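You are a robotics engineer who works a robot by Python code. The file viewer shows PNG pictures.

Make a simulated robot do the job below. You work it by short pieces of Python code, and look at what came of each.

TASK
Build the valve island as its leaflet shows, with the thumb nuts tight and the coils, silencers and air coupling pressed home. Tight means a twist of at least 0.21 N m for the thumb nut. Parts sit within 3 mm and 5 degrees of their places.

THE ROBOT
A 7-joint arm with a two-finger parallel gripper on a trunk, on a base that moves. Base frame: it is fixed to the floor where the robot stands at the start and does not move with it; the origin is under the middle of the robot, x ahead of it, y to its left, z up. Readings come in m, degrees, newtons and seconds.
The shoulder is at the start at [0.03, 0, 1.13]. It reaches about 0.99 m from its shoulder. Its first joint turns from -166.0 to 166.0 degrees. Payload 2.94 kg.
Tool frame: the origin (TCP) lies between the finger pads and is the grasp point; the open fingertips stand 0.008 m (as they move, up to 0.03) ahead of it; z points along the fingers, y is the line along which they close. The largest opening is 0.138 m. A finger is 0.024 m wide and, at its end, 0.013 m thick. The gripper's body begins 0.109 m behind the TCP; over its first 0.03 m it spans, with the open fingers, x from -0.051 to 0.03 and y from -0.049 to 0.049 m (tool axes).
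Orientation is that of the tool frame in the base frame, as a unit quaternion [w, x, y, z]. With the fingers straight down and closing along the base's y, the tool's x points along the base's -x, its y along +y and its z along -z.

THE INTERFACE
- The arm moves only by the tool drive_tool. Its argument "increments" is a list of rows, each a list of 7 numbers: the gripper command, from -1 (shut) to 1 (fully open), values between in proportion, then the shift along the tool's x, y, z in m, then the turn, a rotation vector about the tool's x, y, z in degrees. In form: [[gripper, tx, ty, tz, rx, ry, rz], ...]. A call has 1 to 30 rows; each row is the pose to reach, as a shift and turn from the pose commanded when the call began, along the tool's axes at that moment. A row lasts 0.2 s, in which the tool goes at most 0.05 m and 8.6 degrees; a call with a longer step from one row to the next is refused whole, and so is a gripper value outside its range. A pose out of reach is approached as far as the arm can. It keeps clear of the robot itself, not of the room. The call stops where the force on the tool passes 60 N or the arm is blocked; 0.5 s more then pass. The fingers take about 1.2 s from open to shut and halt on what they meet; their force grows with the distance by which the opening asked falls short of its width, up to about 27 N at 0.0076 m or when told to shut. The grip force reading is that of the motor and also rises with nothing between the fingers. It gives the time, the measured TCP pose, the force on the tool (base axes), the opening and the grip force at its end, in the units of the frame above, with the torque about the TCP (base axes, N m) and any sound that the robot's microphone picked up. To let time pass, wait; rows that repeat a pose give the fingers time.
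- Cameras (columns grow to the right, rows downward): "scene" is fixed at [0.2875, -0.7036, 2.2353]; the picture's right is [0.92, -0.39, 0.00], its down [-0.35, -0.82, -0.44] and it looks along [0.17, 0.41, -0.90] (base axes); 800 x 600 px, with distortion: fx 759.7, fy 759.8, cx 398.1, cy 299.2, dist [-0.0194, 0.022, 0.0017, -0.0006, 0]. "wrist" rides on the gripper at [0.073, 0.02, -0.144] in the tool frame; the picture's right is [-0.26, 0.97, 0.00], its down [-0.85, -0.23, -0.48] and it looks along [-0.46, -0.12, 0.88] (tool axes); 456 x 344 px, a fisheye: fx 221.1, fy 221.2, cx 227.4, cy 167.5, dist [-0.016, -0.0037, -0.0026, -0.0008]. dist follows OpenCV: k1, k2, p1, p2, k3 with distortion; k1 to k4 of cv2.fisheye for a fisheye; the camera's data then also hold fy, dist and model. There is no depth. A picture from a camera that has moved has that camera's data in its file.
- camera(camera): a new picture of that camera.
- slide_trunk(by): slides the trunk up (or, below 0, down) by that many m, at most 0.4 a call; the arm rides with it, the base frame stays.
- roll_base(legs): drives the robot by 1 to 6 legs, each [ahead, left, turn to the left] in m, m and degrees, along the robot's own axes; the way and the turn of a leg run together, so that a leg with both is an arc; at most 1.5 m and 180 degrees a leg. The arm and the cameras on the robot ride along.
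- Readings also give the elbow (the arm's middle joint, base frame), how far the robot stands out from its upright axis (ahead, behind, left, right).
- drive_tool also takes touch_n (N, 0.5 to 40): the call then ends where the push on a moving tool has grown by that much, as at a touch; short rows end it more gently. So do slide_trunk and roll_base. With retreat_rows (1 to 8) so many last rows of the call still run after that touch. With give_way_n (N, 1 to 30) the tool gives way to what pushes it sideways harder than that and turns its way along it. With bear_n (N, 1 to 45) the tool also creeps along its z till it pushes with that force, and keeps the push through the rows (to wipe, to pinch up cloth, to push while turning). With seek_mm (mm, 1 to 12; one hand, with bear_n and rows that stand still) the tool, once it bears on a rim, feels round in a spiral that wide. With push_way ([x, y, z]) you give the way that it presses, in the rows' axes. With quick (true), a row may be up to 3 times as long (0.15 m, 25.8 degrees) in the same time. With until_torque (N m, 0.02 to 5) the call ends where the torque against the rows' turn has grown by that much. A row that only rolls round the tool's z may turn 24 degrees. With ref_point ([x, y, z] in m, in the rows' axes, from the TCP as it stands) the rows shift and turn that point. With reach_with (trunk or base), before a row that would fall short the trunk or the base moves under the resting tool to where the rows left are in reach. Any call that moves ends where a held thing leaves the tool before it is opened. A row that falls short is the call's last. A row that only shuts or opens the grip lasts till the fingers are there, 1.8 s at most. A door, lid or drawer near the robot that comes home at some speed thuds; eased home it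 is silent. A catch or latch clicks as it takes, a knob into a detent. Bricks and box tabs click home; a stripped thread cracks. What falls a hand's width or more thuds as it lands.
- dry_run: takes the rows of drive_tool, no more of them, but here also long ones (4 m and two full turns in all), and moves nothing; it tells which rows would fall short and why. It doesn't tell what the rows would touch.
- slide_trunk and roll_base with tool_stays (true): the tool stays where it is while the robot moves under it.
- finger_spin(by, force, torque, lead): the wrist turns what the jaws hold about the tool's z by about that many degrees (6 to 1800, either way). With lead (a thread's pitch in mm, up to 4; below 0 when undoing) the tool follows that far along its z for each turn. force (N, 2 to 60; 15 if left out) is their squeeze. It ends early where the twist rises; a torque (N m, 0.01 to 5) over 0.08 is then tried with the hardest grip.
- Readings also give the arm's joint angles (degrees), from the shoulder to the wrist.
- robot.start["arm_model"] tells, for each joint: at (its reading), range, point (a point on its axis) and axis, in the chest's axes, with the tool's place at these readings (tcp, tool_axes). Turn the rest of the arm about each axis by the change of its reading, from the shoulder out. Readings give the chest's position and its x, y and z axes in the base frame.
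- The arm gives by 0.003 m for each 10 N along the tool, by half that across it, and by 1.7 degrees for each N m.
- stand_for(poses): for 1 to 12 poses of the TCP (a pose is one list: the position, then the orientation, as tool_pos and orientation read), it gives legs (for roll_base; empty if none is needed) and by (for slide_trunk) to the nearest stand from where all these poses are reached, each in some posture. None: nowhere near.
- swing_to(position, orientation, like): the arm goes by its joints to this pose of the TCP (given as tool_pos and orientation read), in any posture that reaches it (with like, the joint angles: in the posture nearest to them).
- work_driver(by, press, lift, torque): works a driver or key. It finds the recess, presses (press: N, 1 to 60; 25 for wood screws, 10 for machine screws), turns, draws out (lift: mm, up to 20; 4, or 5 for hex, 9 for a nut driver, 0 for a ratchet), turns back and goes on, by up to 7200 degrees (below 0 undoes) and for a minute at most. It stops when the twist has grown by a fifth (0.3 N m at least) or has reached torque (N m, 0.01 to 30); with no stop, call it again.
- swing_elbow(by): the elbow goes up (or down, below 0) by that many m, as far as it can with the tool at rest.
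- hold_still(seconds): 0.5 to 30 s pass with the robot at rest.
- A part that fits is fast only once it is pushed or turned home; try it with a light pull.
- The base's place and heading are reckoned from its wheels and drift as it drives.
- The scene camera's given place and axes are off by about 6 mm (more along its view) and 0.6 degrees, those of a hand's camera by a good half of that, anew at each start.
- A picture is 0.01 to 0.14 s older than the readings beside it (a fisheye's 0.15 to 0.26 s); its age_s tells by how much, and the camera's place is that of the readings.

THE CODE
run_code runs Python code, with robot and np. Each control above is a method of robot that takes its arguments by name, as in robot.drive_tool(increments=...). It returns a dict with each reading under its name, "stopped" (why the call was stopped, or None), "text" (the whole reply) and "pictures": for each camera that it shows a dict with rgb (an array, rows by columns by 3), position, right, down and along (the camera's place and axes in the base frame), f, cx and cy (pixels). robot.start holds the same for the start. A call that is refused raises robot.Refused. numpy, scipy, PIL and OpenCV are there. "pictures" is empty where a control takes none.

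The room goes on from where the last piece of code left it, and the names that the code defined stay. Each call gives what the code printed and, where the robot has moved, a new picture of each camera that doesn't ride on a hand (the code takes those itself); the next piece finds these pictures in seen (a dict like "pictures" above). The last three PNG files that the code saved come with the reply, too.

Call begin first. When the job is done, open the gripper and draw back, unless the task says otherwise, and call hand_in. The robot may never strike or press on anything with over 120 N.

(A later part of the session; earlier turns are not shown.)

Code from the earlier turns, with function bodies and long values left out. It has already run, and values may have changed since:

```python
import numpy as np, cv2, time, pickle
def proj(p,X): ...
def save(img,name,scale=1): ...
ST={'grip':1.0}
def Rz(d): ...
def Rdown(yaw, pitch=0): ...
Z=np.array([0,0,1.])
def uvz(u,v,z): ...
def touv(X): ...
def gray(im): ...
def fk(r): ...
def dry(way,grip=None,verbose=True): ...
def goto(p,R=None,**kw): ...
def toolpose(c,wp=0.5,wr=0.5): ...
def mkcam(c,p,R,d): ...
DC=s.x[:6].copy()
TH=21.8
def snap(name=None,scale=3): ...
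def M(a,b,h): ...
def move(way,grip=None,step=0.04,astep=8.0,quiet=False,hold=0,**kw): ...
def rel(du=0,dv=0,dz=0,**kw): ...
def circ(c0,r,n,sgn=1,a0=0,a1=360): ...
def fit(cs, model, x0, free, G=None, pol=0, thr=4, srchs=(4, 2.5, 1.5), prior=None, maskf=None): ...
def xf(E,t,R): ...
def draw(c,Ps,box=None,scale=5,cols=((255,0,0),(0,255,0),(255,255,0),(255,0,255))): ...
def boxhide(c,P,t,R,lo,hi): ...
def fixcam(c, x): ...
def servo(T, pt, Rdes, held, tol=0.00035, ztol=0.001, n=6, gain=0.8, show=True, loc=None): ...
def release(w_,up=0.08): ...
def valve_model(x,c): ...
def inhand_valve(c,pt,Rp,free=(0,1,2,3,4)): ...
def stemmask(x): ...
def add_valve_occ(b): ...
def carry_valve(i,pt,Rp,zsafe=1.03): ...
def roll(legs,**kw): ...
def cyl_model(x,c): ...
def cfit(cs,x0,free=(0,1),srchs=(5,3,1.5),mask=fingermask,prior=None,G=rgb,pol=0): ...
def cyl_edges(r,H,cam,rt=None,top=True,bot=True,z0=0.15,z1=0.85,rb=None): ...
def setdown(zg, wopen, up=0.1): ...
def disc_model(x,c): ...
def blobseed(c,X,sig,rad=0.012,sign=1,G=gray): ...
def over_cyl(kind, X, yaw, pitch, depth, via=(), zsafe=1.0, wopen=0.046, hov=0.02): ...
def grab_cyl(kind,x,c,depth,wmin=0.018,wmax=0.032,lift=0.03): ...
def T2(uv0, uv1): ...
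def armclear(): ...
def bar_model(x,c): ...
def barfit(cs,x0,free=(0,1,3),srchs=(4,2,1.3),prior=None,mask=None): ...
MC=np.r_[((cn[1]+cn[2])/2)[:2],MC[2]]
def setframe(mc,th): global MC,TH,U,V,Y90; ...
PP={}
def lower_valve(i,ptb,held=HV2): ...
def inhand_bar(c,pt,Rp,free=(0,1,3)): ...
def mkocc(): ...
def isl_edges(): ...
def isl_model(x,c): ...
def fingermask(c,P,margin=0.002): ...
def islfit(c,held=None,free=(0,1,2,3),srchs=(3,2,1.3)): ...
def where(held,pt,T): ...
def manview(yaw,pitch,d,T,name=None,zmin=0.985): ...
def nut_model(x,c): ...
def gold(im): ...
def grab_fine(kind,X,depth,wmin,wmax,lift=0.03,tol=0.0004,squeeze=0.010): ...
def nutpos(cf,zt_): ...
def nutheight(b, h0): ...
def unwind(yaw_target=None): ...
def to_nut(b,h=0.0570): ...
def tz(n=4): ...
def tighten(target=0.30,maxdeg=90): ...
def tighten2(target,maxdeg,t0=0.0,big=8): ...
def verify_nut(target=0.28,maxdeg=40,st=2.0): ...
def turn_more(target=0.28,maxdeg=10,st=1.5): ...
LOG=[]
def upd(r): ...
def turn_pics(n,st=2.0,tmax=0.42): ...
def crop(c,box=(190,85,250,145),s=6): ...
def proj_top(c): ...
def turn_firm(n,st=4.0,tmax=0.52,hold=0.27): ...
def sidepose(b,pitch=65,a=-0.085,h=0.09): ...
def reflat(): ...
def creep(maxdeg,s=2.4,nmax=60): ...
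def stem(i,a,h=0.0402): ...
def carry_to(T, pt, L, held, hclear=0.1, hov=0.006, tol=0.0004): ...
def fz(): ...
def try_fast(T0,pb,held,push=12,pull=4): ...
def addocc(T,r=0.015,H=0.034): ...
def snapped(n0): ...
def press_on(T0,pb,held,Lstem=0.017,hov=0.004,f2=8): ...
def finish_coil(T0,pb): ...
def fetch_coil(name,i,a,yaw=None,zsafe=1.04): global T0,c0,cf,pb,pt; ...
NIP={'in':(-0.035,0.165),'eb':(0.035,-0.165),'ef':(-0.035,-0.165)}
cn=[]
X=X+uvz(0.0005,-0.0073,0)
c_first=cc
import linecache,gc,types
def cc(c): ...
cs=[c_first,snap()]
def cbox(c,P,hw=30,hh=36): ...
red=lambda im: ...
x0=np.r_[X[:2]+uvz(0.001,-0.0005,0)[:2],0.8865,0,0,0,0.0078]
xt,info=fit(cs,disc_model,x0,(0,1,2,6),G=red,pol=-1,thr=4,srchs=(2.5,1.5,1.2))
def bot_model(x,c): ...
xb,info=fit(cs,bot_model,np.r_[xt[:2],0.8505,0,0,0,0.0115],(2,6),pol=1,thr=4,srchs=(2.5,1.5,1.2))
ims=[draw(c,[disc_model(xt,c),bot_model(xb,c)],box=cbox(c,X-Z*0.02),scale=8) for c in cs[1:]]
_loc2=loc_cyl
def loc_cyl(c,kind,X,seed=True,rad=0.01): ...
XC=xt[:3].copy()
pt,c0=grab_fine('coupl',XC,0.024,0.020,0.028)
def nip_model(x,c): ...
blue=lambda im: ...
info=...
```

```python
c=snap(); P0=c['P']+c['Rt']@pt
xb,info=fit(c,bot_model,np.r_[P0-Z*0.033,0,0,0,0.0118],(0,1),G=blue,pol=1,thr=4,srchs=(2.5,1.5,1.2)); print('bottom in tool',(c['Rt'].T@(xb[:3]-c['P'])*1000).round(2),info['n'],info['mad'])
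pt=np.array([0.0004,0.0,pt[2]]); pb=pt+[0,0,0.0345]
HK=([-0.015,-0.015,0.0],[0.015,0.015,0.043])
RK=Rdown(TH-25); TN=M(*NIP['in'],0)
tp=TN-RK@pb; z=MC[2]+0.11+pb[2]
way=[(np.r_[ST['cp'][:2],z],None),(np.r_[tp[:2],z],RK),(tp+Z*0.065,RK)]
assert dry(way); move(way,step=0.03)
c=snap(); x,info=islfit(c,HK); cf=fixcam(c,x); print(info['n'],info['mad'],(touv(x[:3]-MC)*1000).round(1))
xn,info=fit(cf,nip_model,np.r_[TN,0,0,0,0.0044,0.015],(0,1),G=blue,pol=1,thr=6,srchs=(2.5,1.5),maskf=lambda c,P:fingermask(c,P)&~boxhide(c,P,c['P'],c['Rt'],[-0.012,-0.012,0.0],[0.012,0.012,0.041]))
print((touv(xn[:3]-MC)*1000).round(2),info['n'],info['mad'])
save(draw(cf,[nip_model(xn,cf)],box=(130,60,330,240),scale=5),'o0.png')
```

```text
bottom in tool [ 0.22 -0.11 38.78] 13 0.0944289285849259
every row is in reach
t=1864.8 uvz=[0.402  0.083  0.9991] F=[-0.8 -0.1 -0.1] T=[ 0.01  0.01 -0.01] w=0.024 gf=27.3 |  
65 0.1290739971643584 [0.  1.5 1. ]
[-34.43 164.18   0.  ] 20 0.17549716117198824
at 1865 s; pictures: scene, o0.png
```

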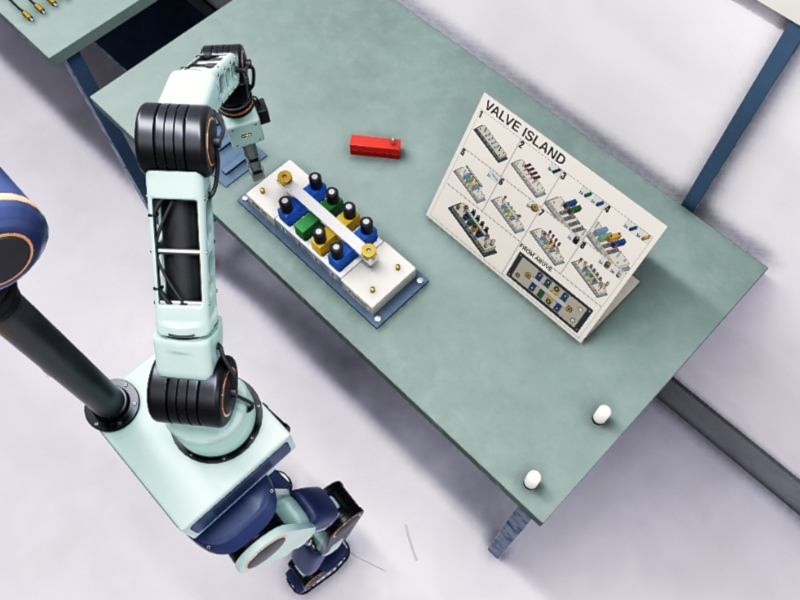

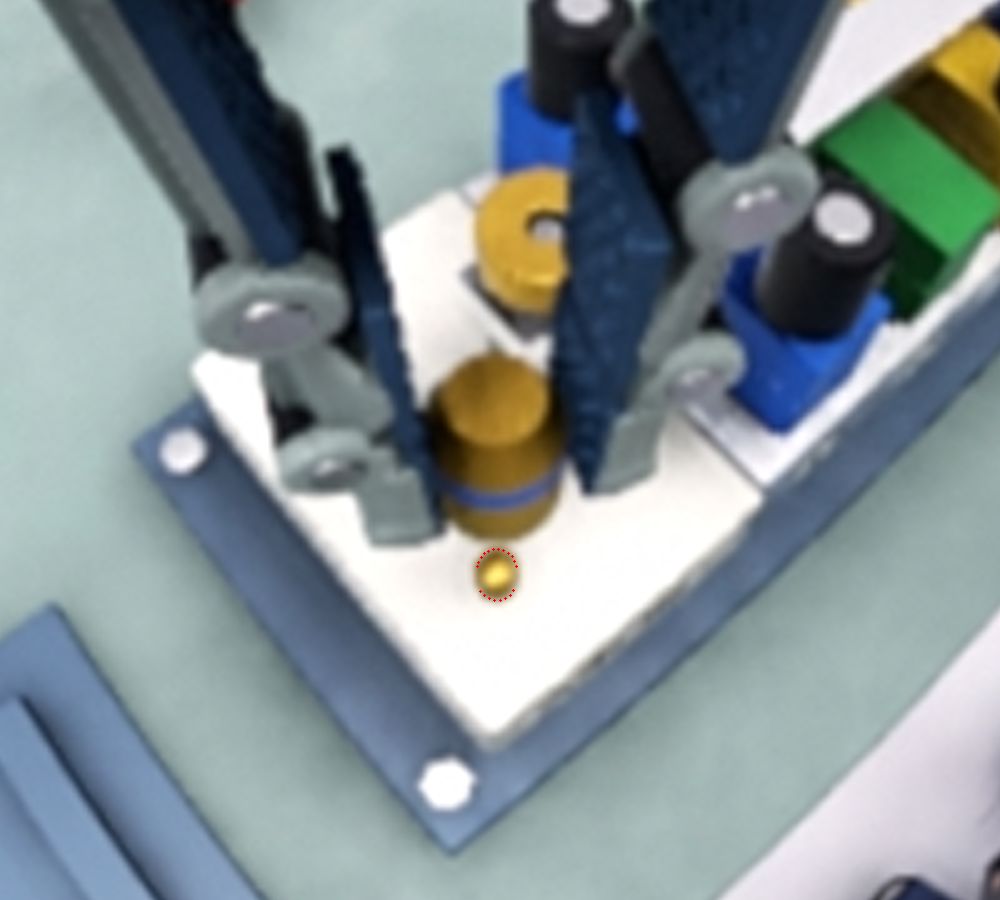

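```python
pb=np.array([0.0003,0.0,pb[2]]); T0=M(-0.0347,0.1642,0)
goto(ST['cp']-Z*0.03,step=0.006,touch_n=5,quiet=True); assert not ST['bad']
servo(T0+Z*0.026,pb,RK,HK,tol=0.001,ztol=0.002,loc=islfit,n=2,show=False)
cf=servo(T0+Z*0.0195,pb,RK,HK,tol=0.0005,ztol=0.0015,loc=islfit,n=6)
ok=press_on(T0,pb,HK,hov=0.0045); print(ok)
```

```text
e [ 0.41  3.83 -6.26] rot [ 0.16 -0.11  0.31] fit [-1.3  3.6  3.5] 78 0.18
 e [ 0.73 -3.63 -2.65] rot [-0.19  0.18 -0.22] fit [-0.2  0.7  0.1] 68 0.14
 e [-0.29 -0.06 -1.37] rot [-0.03 -0.03  0.12] fit [-0.2  0.   1.4] 62 0.13
 part-target mm [ 0.19  0.11 12.22] yaw -25.12 F [-0.4  0.4 -0.4] T [0.01 0.01 0.02] 62
t=1876.6 uvz=[0.4024 0.0839 0.941 ] F=[-1.6  1.6  0.4] T=[ 0.04  0.   -0.02] w=0.024 gf=26.9 | stopped in row 11: TOUCH 
 part-target mm [-0.39  0.75  6.45] yaw -25.08 F [-1.8  2.5  0.1] T [0.12 0.08 0.01] 67
False
at 1877 s; pictures: scene, o0.png
```

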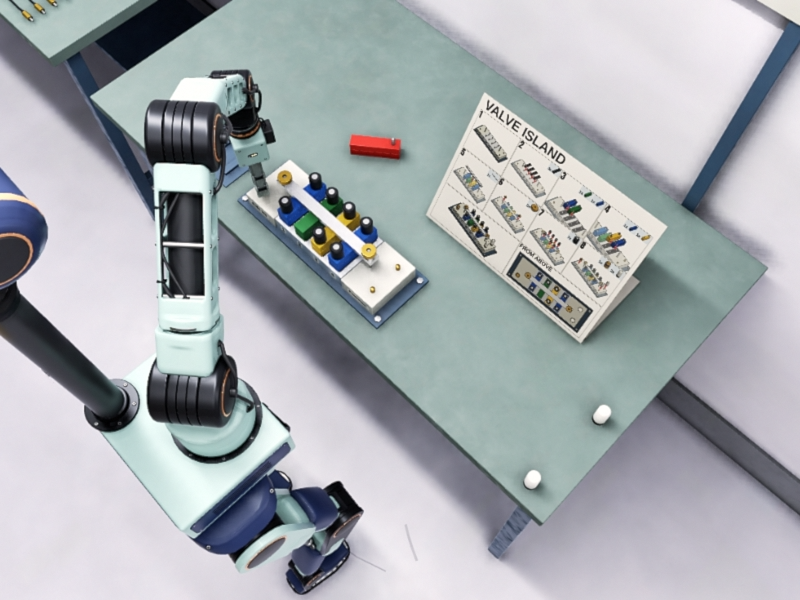

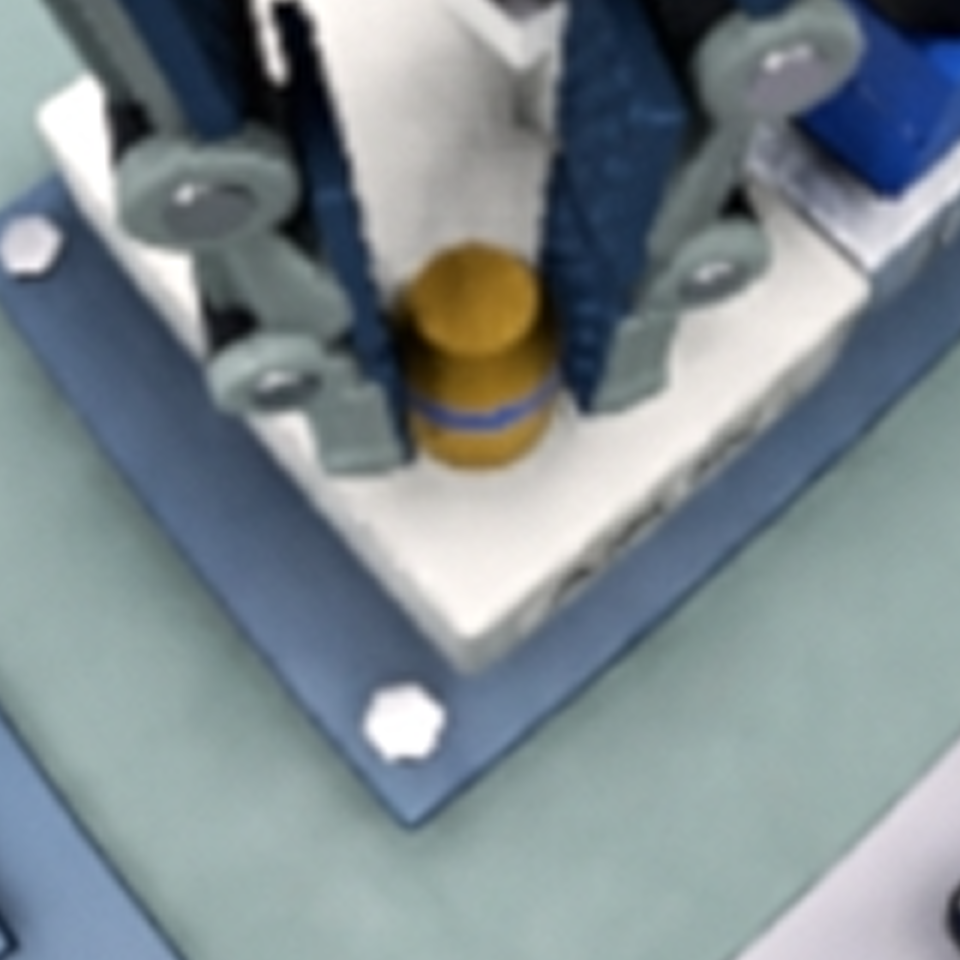

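```python
n0=len(LOG)
rel(du=-0.0003,dv=0.0004,quiet=True)
r=rel(dz=-0.014,step=0.0008,touch_n=20)
cf,d=where(HK,pb,T0); print(snapped(n0))
save(draw(cf,[],box=(150,50,310,210),scale=6),'o0.png')
```

```text
SOUND 1881.2 heard: snap
t=1881.2 uvz=[0.4028 0.0832 0.9367] F=[-3.9  0.1 19.6] T=[-0.11  0.17  0.  ] w=0.024 gf=27.1 | heard: snap 
 part-target mm [-0.38  0.85  1.21] yaw -25.09 F [-4.1  0.5 19.6] T [-0.04  0.15 -0.01] 62
True
at 1882 s; pictures: scene, o0.png
```

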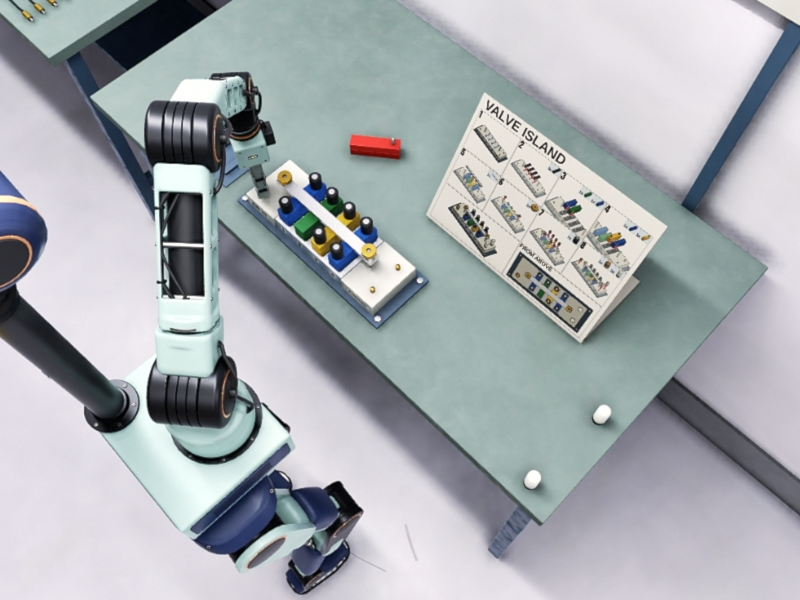

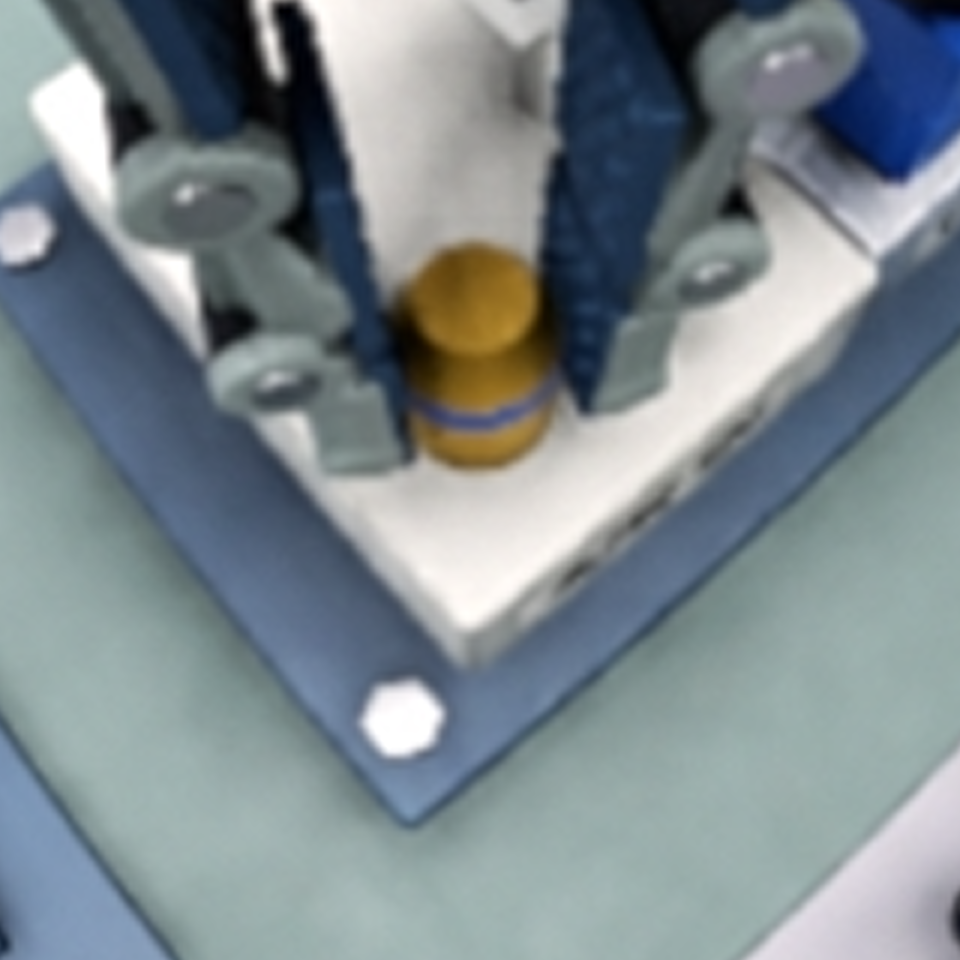

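```python
def pull_test(T0,pb,held,pull=4):
    for k in range(14):
        f=fz()
        if f[2]<-pull: break
        rel(dz=max(0.0005,min(0.003,(f[2]+pull)*0.00025)),step=0.001,quiet=True)
    print(' pull',f,k,'z',ST['p'][2]); cf,d2=where(held,pb,T0)
    rel(dz=-0.001,quiet=True)
    return f[2]<-pull
ok=pull_test(T0,pb,HK); print(ok)
assert ok
release(0.033,0.075); addocc(T0,0.014,0.037)
c=snap(); x,info=islfit(c); cf=fixcam(c,x); xx,info,E=loc_cyl(cf,'coupl',T0+Z*0.0355,seed=False); print((touv(xx[:3]-MC)*1000).round(2),xx[6])
save(draw(cf,[E,isl_model(np.r_[MC,TH,0,0],cf)],box=(130,60,330,240),scale=5),'o0.png')
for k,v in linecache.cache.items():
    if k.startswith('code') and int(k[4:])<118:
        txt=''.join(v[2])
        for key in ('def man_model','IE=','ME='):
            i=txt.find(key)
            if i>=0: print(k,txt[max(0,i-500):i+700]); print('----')
```

```text
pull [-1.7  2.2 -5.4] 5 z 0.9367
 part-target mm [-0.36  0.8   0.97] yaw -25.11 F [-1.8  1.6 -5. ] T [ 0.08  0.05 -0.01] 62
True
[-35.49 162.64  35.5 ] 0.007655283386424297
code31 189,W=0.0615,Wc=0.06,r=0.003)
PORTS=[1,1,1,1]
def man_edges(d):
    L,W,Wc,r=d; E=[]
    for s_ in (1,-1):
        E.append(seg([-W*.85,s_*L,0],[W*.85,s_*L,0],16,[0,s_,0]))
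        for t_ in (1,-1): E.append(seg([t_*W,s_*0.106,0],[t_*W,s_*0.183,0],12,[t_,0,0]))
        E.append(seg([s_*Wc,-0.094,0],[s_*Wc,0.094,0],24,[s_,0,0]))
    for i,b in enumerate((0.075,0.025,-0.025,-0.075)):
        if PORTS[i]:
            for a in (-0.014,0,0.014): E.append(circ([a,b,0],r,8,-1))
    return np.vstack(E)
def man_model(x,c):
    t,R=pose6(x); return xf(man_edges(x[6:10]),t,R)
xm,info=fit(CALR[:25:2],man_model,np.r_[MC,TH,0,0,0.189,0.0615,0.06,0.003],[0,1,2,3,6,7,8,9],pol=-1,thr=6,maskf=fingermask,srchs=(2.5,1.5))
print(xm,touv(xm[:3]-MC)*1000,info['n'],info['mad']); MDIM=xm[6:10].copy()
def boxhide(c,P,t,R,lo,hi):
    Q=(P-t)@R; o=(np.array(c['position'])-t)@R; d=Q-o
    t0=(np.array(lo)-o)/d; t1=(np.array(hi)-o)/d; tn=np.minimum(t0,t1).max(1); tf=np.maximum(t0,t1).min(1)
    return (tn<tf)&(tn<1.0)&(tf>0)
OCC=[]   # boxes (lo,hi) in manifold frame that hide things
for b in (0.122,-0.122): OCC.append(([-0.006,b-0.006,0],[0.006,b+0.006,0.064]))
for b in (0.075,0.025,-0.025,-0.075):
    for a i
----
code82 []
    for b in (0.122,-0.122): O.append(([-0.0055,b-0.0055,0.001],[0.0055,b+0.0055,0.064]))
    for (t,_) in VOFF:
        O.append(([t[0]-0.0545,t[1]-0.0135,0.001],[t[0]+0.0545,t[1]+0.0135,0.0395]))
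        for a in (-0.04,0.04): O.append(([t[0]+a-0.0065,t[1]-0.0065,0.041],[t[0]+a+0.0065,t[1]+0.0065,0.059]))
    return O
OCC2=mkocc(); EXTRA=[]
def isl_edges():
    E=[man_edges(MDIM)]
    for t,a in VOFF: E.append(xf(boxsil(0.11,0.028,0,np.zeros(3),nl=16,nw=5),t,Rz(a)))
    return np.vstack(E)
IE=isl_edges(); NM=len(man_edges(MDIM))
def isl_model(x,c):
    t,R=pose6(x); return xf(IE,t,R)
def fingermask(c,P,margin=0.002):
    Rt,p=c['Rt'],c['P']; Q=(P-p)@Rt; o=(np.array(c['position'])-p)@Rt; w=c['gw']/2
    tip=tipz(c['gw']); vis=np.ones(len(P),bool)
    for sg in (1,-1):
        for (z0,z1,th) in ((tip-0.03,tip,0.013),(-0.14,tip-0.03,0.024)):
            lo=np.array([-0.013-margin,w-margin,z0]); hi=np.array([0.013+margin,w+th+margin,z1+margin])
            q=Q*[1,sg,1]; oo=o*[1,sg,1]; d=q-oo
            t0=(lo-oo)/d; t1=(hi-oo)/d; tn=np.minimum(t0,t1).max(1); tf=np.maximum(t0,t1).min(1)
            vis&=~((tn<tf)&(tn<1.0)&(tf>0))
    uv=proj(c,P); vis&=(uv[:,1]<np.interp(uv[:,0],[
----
at 1893 s; pictures: scene, o0.png
```

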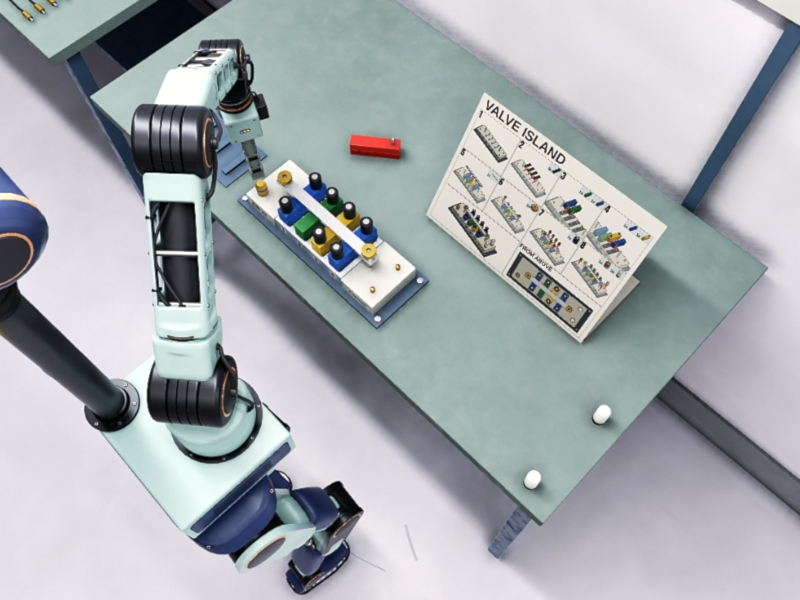

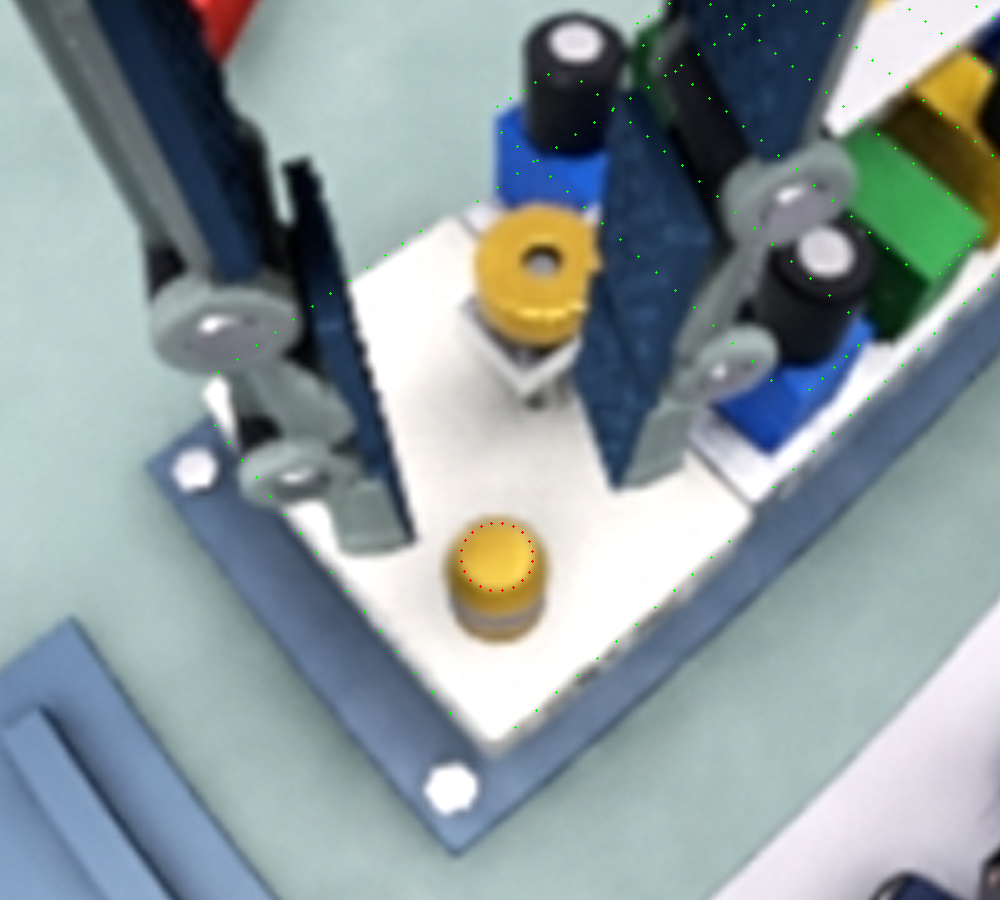

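```python
X=PP['sil2'].copy(); X[2]=0.9055
x,c=over_cyl('sil',X,TH,0,0.028,zsafe=1.05,wopen=0.044,hov=0.028)
assert np.linalg.norm(x[:3]-X)<0.009 and info['n']>10
```

```text
sil [ 0.5269 -0.7231  0.9055] [0.0118 0.045  0.0098] in tool [-3.1011 -2.3345 59.7091] 38 38 0.2
at 1899 s; pictures: scene, o0.png
```

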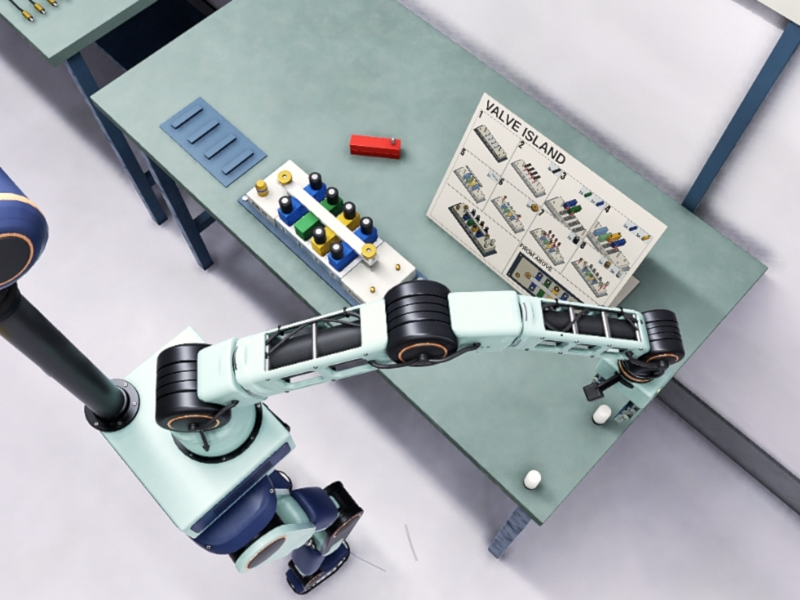

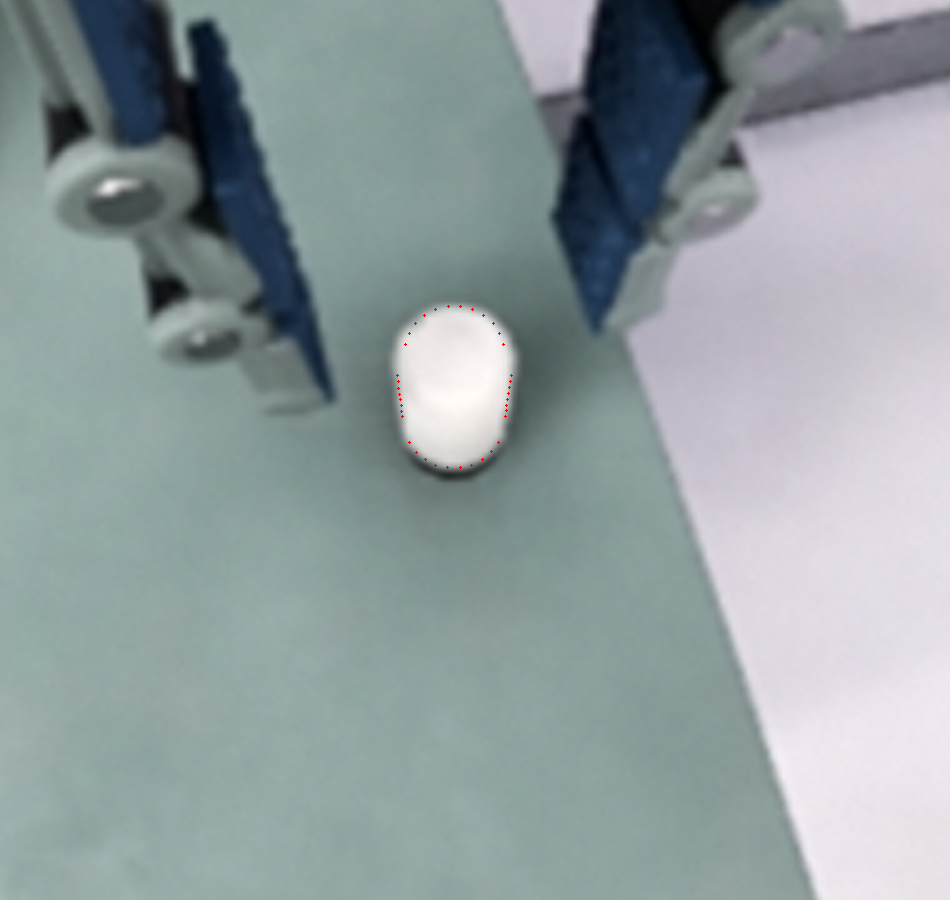

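```python
def sil_to(k,RK,x):
    global pt,c0,pb,cf,HS
    pt,c0=grab_fine('sil',x[:3],0.028,0.020,0.028)
    c=snap(); P0=c['P']+c['Rt']@pt
    xb,info=fit(c,bot_model,np.r_[P0-Z*0.054,0,0,0,0.0115],(0,1),pol=1,thr=4,srchs=(2,1.5,1.2)); print('bottom in tool',(c['Rt'].T@(xb[:3]-c['P'])*1000).round(2),info['n'],info['mad'])
    save(draw(c,[bot_model(xb,c)],box=(160,60,290,200),scale=7),'o2.png')
    pb=pt+[0,0,0.055]; HS=([-0.015,-0.015,-0.003],[0.015,0.015,0.060])
    TN=M(*NIP[k],0); tp=TN-RK@pb; z=MC[2]+0.11+pb[2]
    way=[(np.r_[ST['cp'][:2],z],None),(np.r_[tp[:2],z],RK),(tp+Z*0.075,RK)]
    assert dry(way); move(way,step=0.03)
    c=snap(); x,info=islfit(c,HS); cf=fixcam(c,x); print(info['n'],info['mad'],(touv(x[:3]-MC)*1000).round(1))
    xn,info=fit(cf,nip_model,np.r_[TN,0,0,0,0.0044,0.015],(0,1),G=blue,pol=1,thr=6,srchs=(2.5,1.5),maskf=lambda c,P:fingermask(c,P)&~boxhide(c,P,c['P'],c['Rt'],[-0.012,-0.012,0.0],[0.012,0.012,0.057]))
    print('nipple',(touv(xn[:3]-MC)*1000).round(2),info['n'],info['mad'])
    save(draw(cf,[nip_model(xn,cf),isl_model(np.r_[MC,TH,0,0],cf)],box=(130,60,330,240),scale=5),'o0.png')
RK=Rdown(TH-25); sil_to('eb',RK,x)
```

```text
q [-1.57  0.81  0.86]
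  q [0.12 0.77 0.93]
t=1906.1 uvz=[ 0.5254 -0.7238  0.9075] F=[-0.8 -0.4 -0.1] T=[ 0.02 -0.02  0.02] w=0.0235 gf=26.9 | mean force: [0.16, 0.28, 0.33] 
top in tool [-0.48  0.25  2.43] 16 0.25
lifted [-0.41 -0.36  2.44]
bottom in tool [-0.05  0.1  56.44] 14 0.20360980412057866
every row is in reach
t=1914.3 uvz=[ 0.4726 -0.2462  1.0287] F=[ 0.1 -0.1 -0.3] T=[-0.01  0.02  0.  ] w=0.0235 gf=26.5 |  
55 0.1496337454140218 [ 0.4 -0.3  0.4]
nipple [  35.14 -164.85    0.  ] 20 0.1352628587530952
at 1915 s; pictures: scene, o1.png, o2.png, o0.png
```

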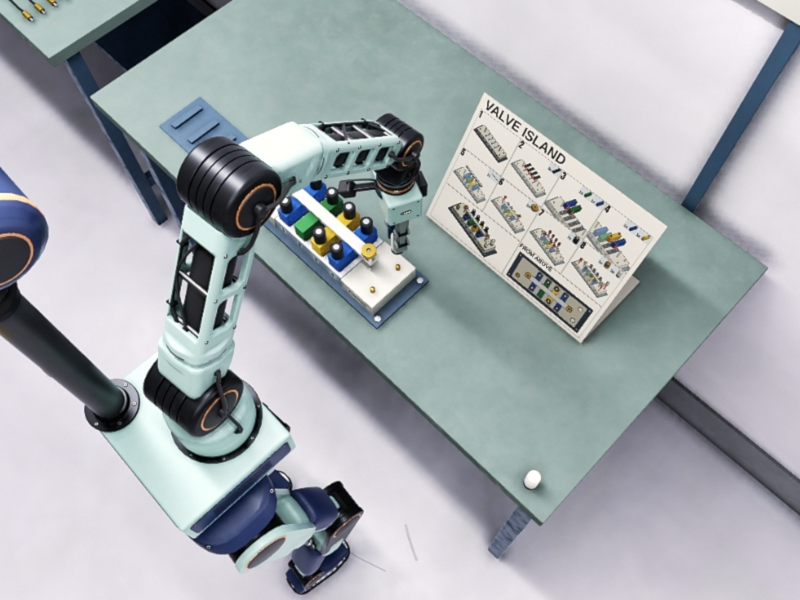

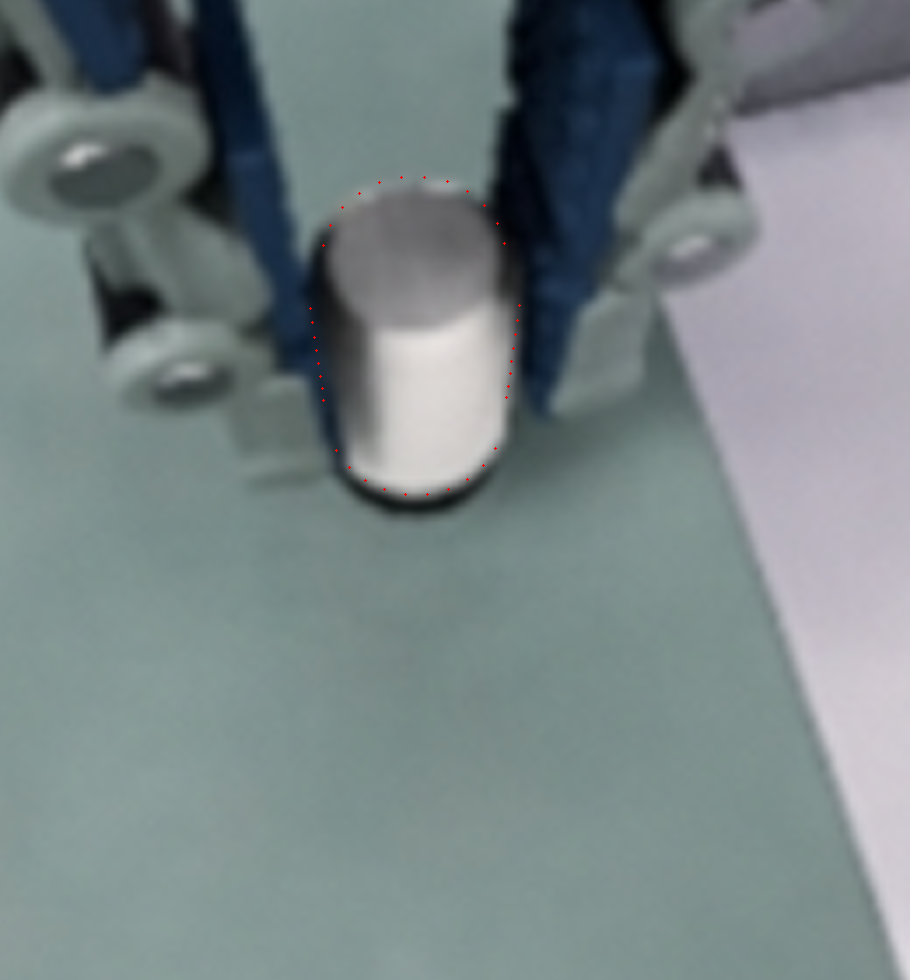

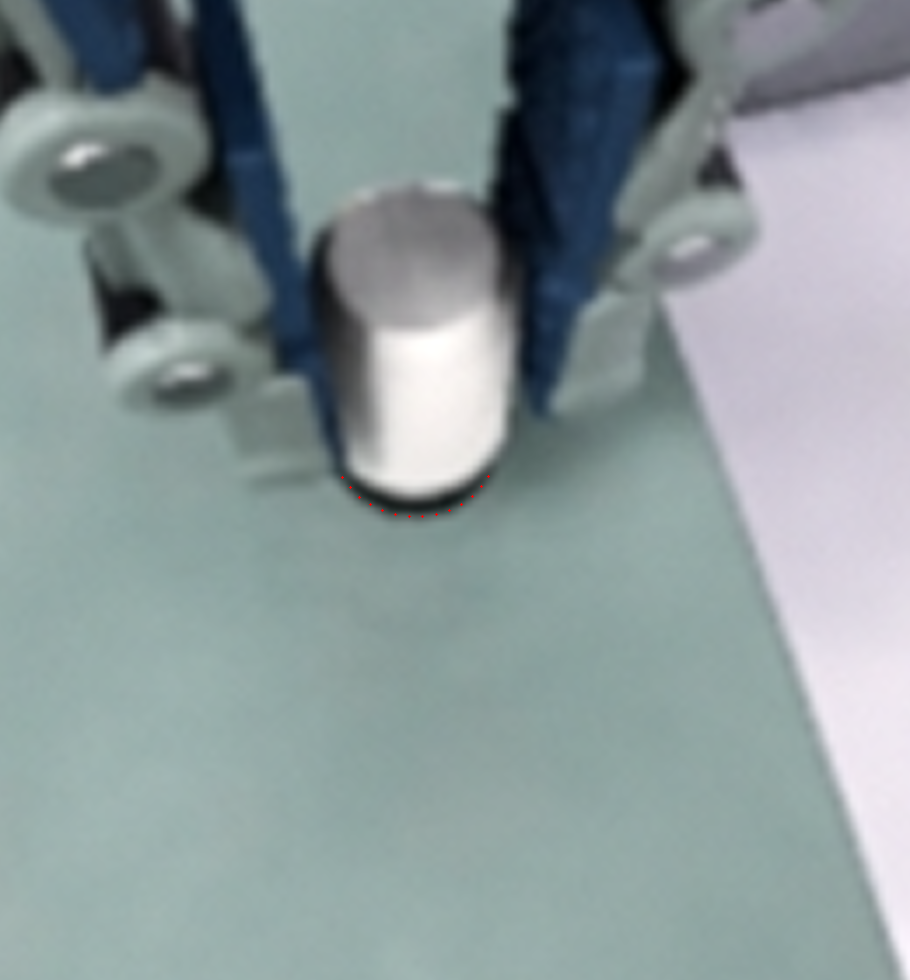

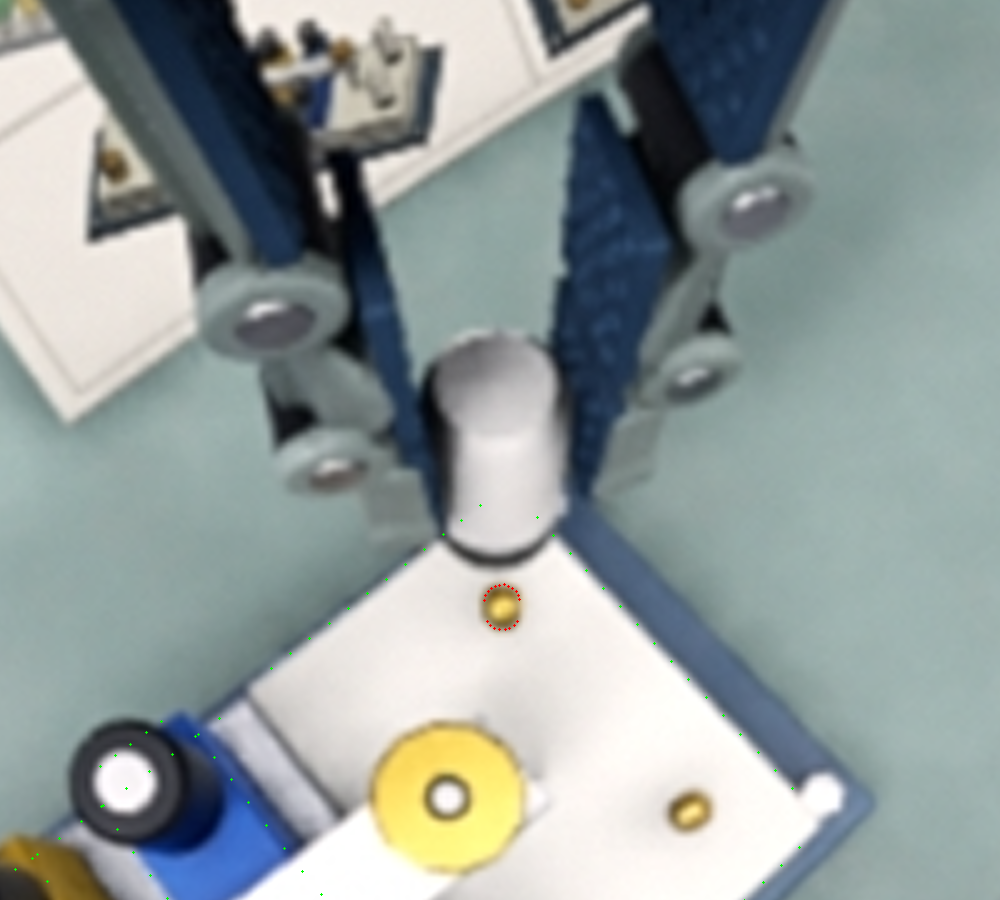

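```python
def press_nip(T0,pb,RK,held):
    n0=len(LOG)
    goto(ST['cp']-Z*0.038,step=0.006,touch_n=5,quiet=True); assert not ST['bad']
    servo(T0+Z*0.026,pb,RK,held,tol=0.001,ztol=0.002,loc=islfit,n=2,show=False)
    cf=servo(T0+Z*0.0195,pb,RK,held,tol=0.0005,ztol=0.0015,loc=islfit,n=6)
    ok=press_on(T0,pb,held,hov=0.0045)
    cf,d=where(held,pb,T0)
    if not snapped(n0) and d[2]<9:
        rel(dz=-(d[2]/1000+0.0075),step=0.0008,touch_n=20); cf,d=where(held,pb,T0)
    save(draw(cf,[],box=(150,50,310,210),scale=6),'o0.png')
    return snapped(n0)
pb=np.array([-0.0002,0,pb[2]]); T0=M(0.0348,-0.165,0)
ok=press_nip(T0,pb,RK,HS); print(ok)
```

```text
e [  0.23   0.12 -10.06] rot [ 0.03 -0.08  0.14] fit [-0.2  0.7  0.9] 47 0.16
 e [ 0.28  0.14 -1.58] rot [ 0.05 -0.13  0.12] fit [ 0.8 -0.5  0.3] 50 0.16
 e [ 0.38  0.19 -0.5 ] rot [ 0.07 -0.08  0.14] fit [ 0.3 -1.3  0. ] 60 0.2
 part-target mm [ 0.55 -0.21 11.55] yaw -25.05 F [-0.3  0.2  2.2] T [0.01 0.01 0.  ] 41
  SOUND 1927.0 heard: snap
t=1927.0 uvz=[ 0.4724 -0.2476  0.9518] F=[-1.3  1.9  1.3] T=[-0.03  0.09  0.03] w=0.0235 gf=27.0 | heard: snap ; stopped in row 15: TOUCH 
 part-target mm [-0.25  0.26  0.48] yaw -25.01 F [-1.8  2.   0.5] T [-0.02  0.08  0.04] 42
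 part-target mm [-0.25  0.27  0.5 ] yaw -25.01 F [-1.7  2.  -0. ] T [-0.04  0.07  0.03] 42
True
at 1928 s; pictures: scene, o0.png
```

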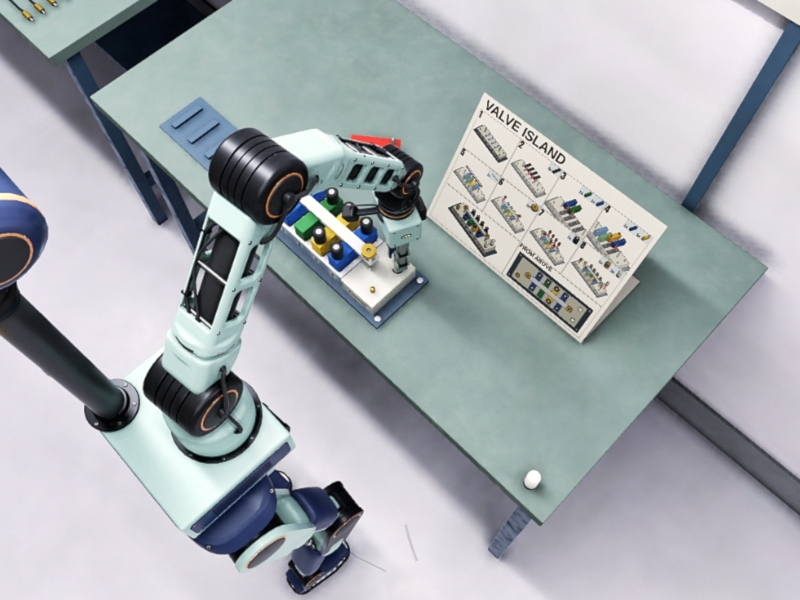

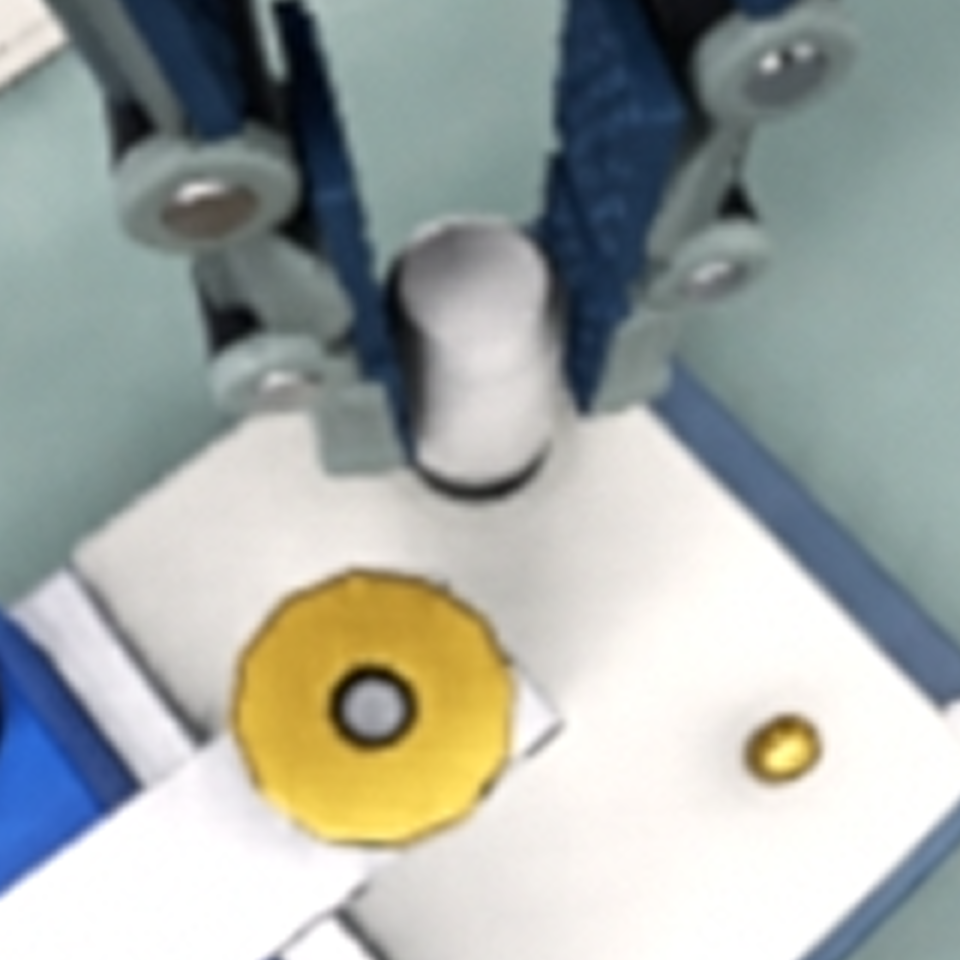

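```python
ok=try_fast(T0,pb,HS,push=15); assert ok
release(0.034,0.075); addocc(T0,0.014,0.057)
X=PP['sil1'].copy(); X[2]=0.9055
x,c=over_cyl('sil',X,TH,0,0.028,zsafe=1.05,wopen=0.044,hov=0.028)
```

```text
t=1930.7 uvz=[ 0.4724 -0.2477  0.9518] F=[-1.5  2.7  3.4] T=[-0.01  0.07  0.02] w=0.0235 gf=27.0 | stopped in row 11: TOUCH 
 push [-2.1  1.9  2.6] stop
 part-target mm [-0.16  0.39  0.39] yaw -24.98 F [-2.1  2.2  2.3] T [ 0.04  0.05 -0.01] 42
 pull [-0.4  0.4 -5.8] 2
 part-target mm [-0.17  0.38  0.32] yaw -25.14 F [-0.5 -0.2 -5.9] T [-0.01 -0.01 -0.03] 43
sil [ 0.3453 -0.7099  0.9055] [0.0118 0.045  0.0098] in tool [ 0.8228 -3.6971 59.7494] 38 38 0.27
at 1943 s; pictures: scene, o0.png
```

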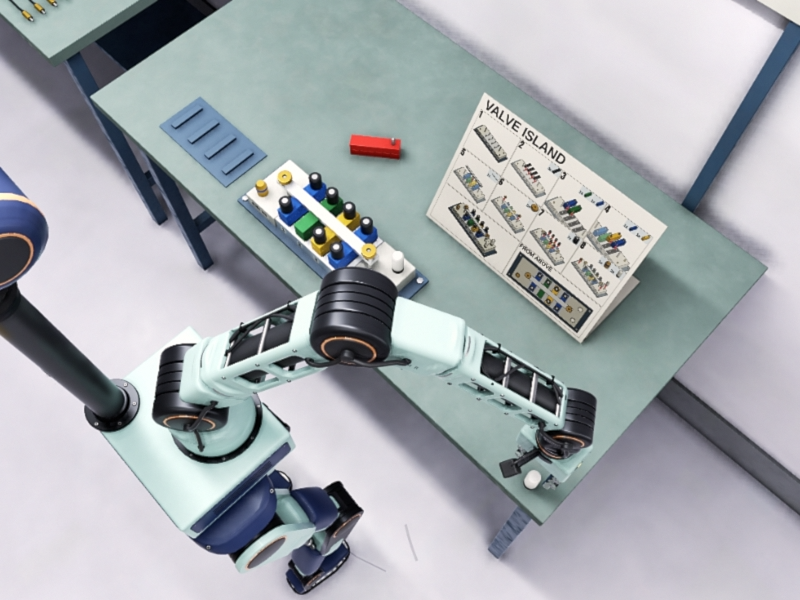

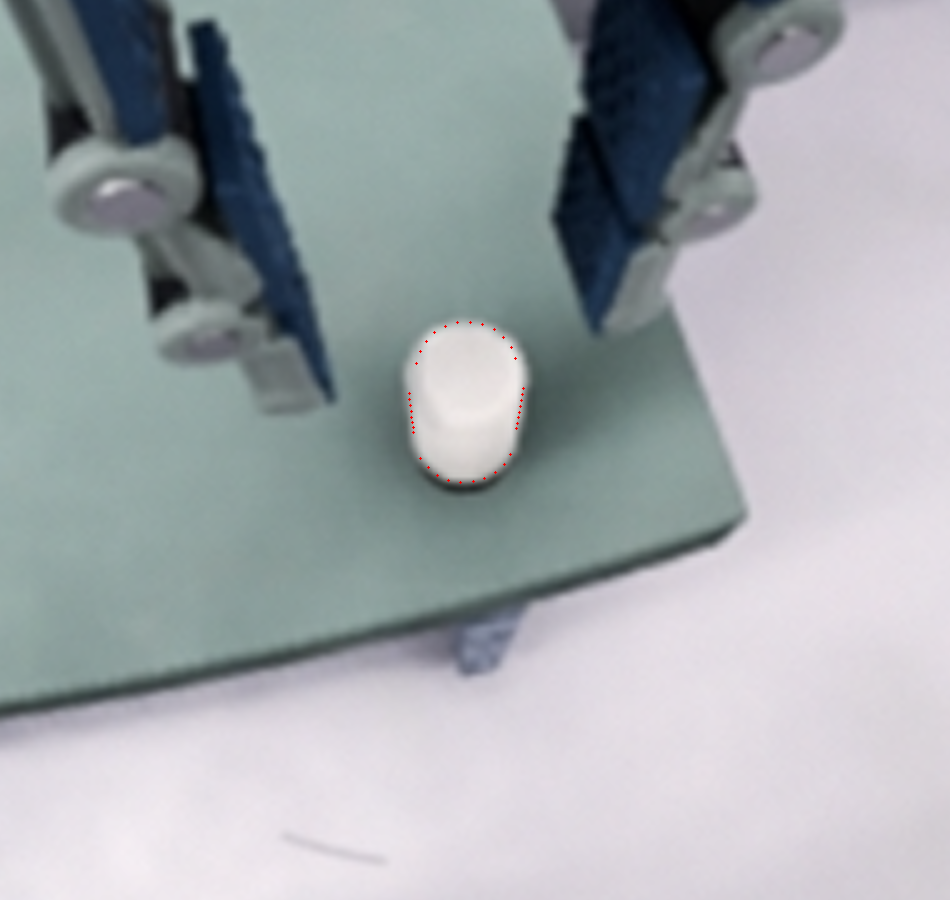

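```python
RK=Rdown(TH+25); sil_to('ef',RK,x)
```

```text
q [-0.31 -1.31  1.26]
  q [ 0.11  0.2  -0.73]
t=1949.3 uvz=[ 0.3461 -0.7099  0.9066] F=[-0.3  0.2  0.2] T=[0.   0.01 0.02] w=0.0237 gf=26.7 | mean force: [0.08, 0.28, -0.19] 
top in tool [-0.08  0.08  1.22] 15 0.1
lifted [-0.14 -0.4   1.22]
bottom in tool [ 0.37 -0.2  55.22] 14 0.18075058584109716
every row is in reach
t=1957.5 uvz=[ 0.4009 -0.248   1.0259] F=[ 0.4  0.4 -0.9] T=[-0.04  0.01  0.  ] w=0.0237 gf=27.0 |  
85 0.11940840563879908 [ 0.5 -0.1  1.1]
nipple [ -34.66 -164.2     0.  ] 20 0.1242866713502305
at 1958 s; pictures: scene, o1.png, o2.png, o0.png
```

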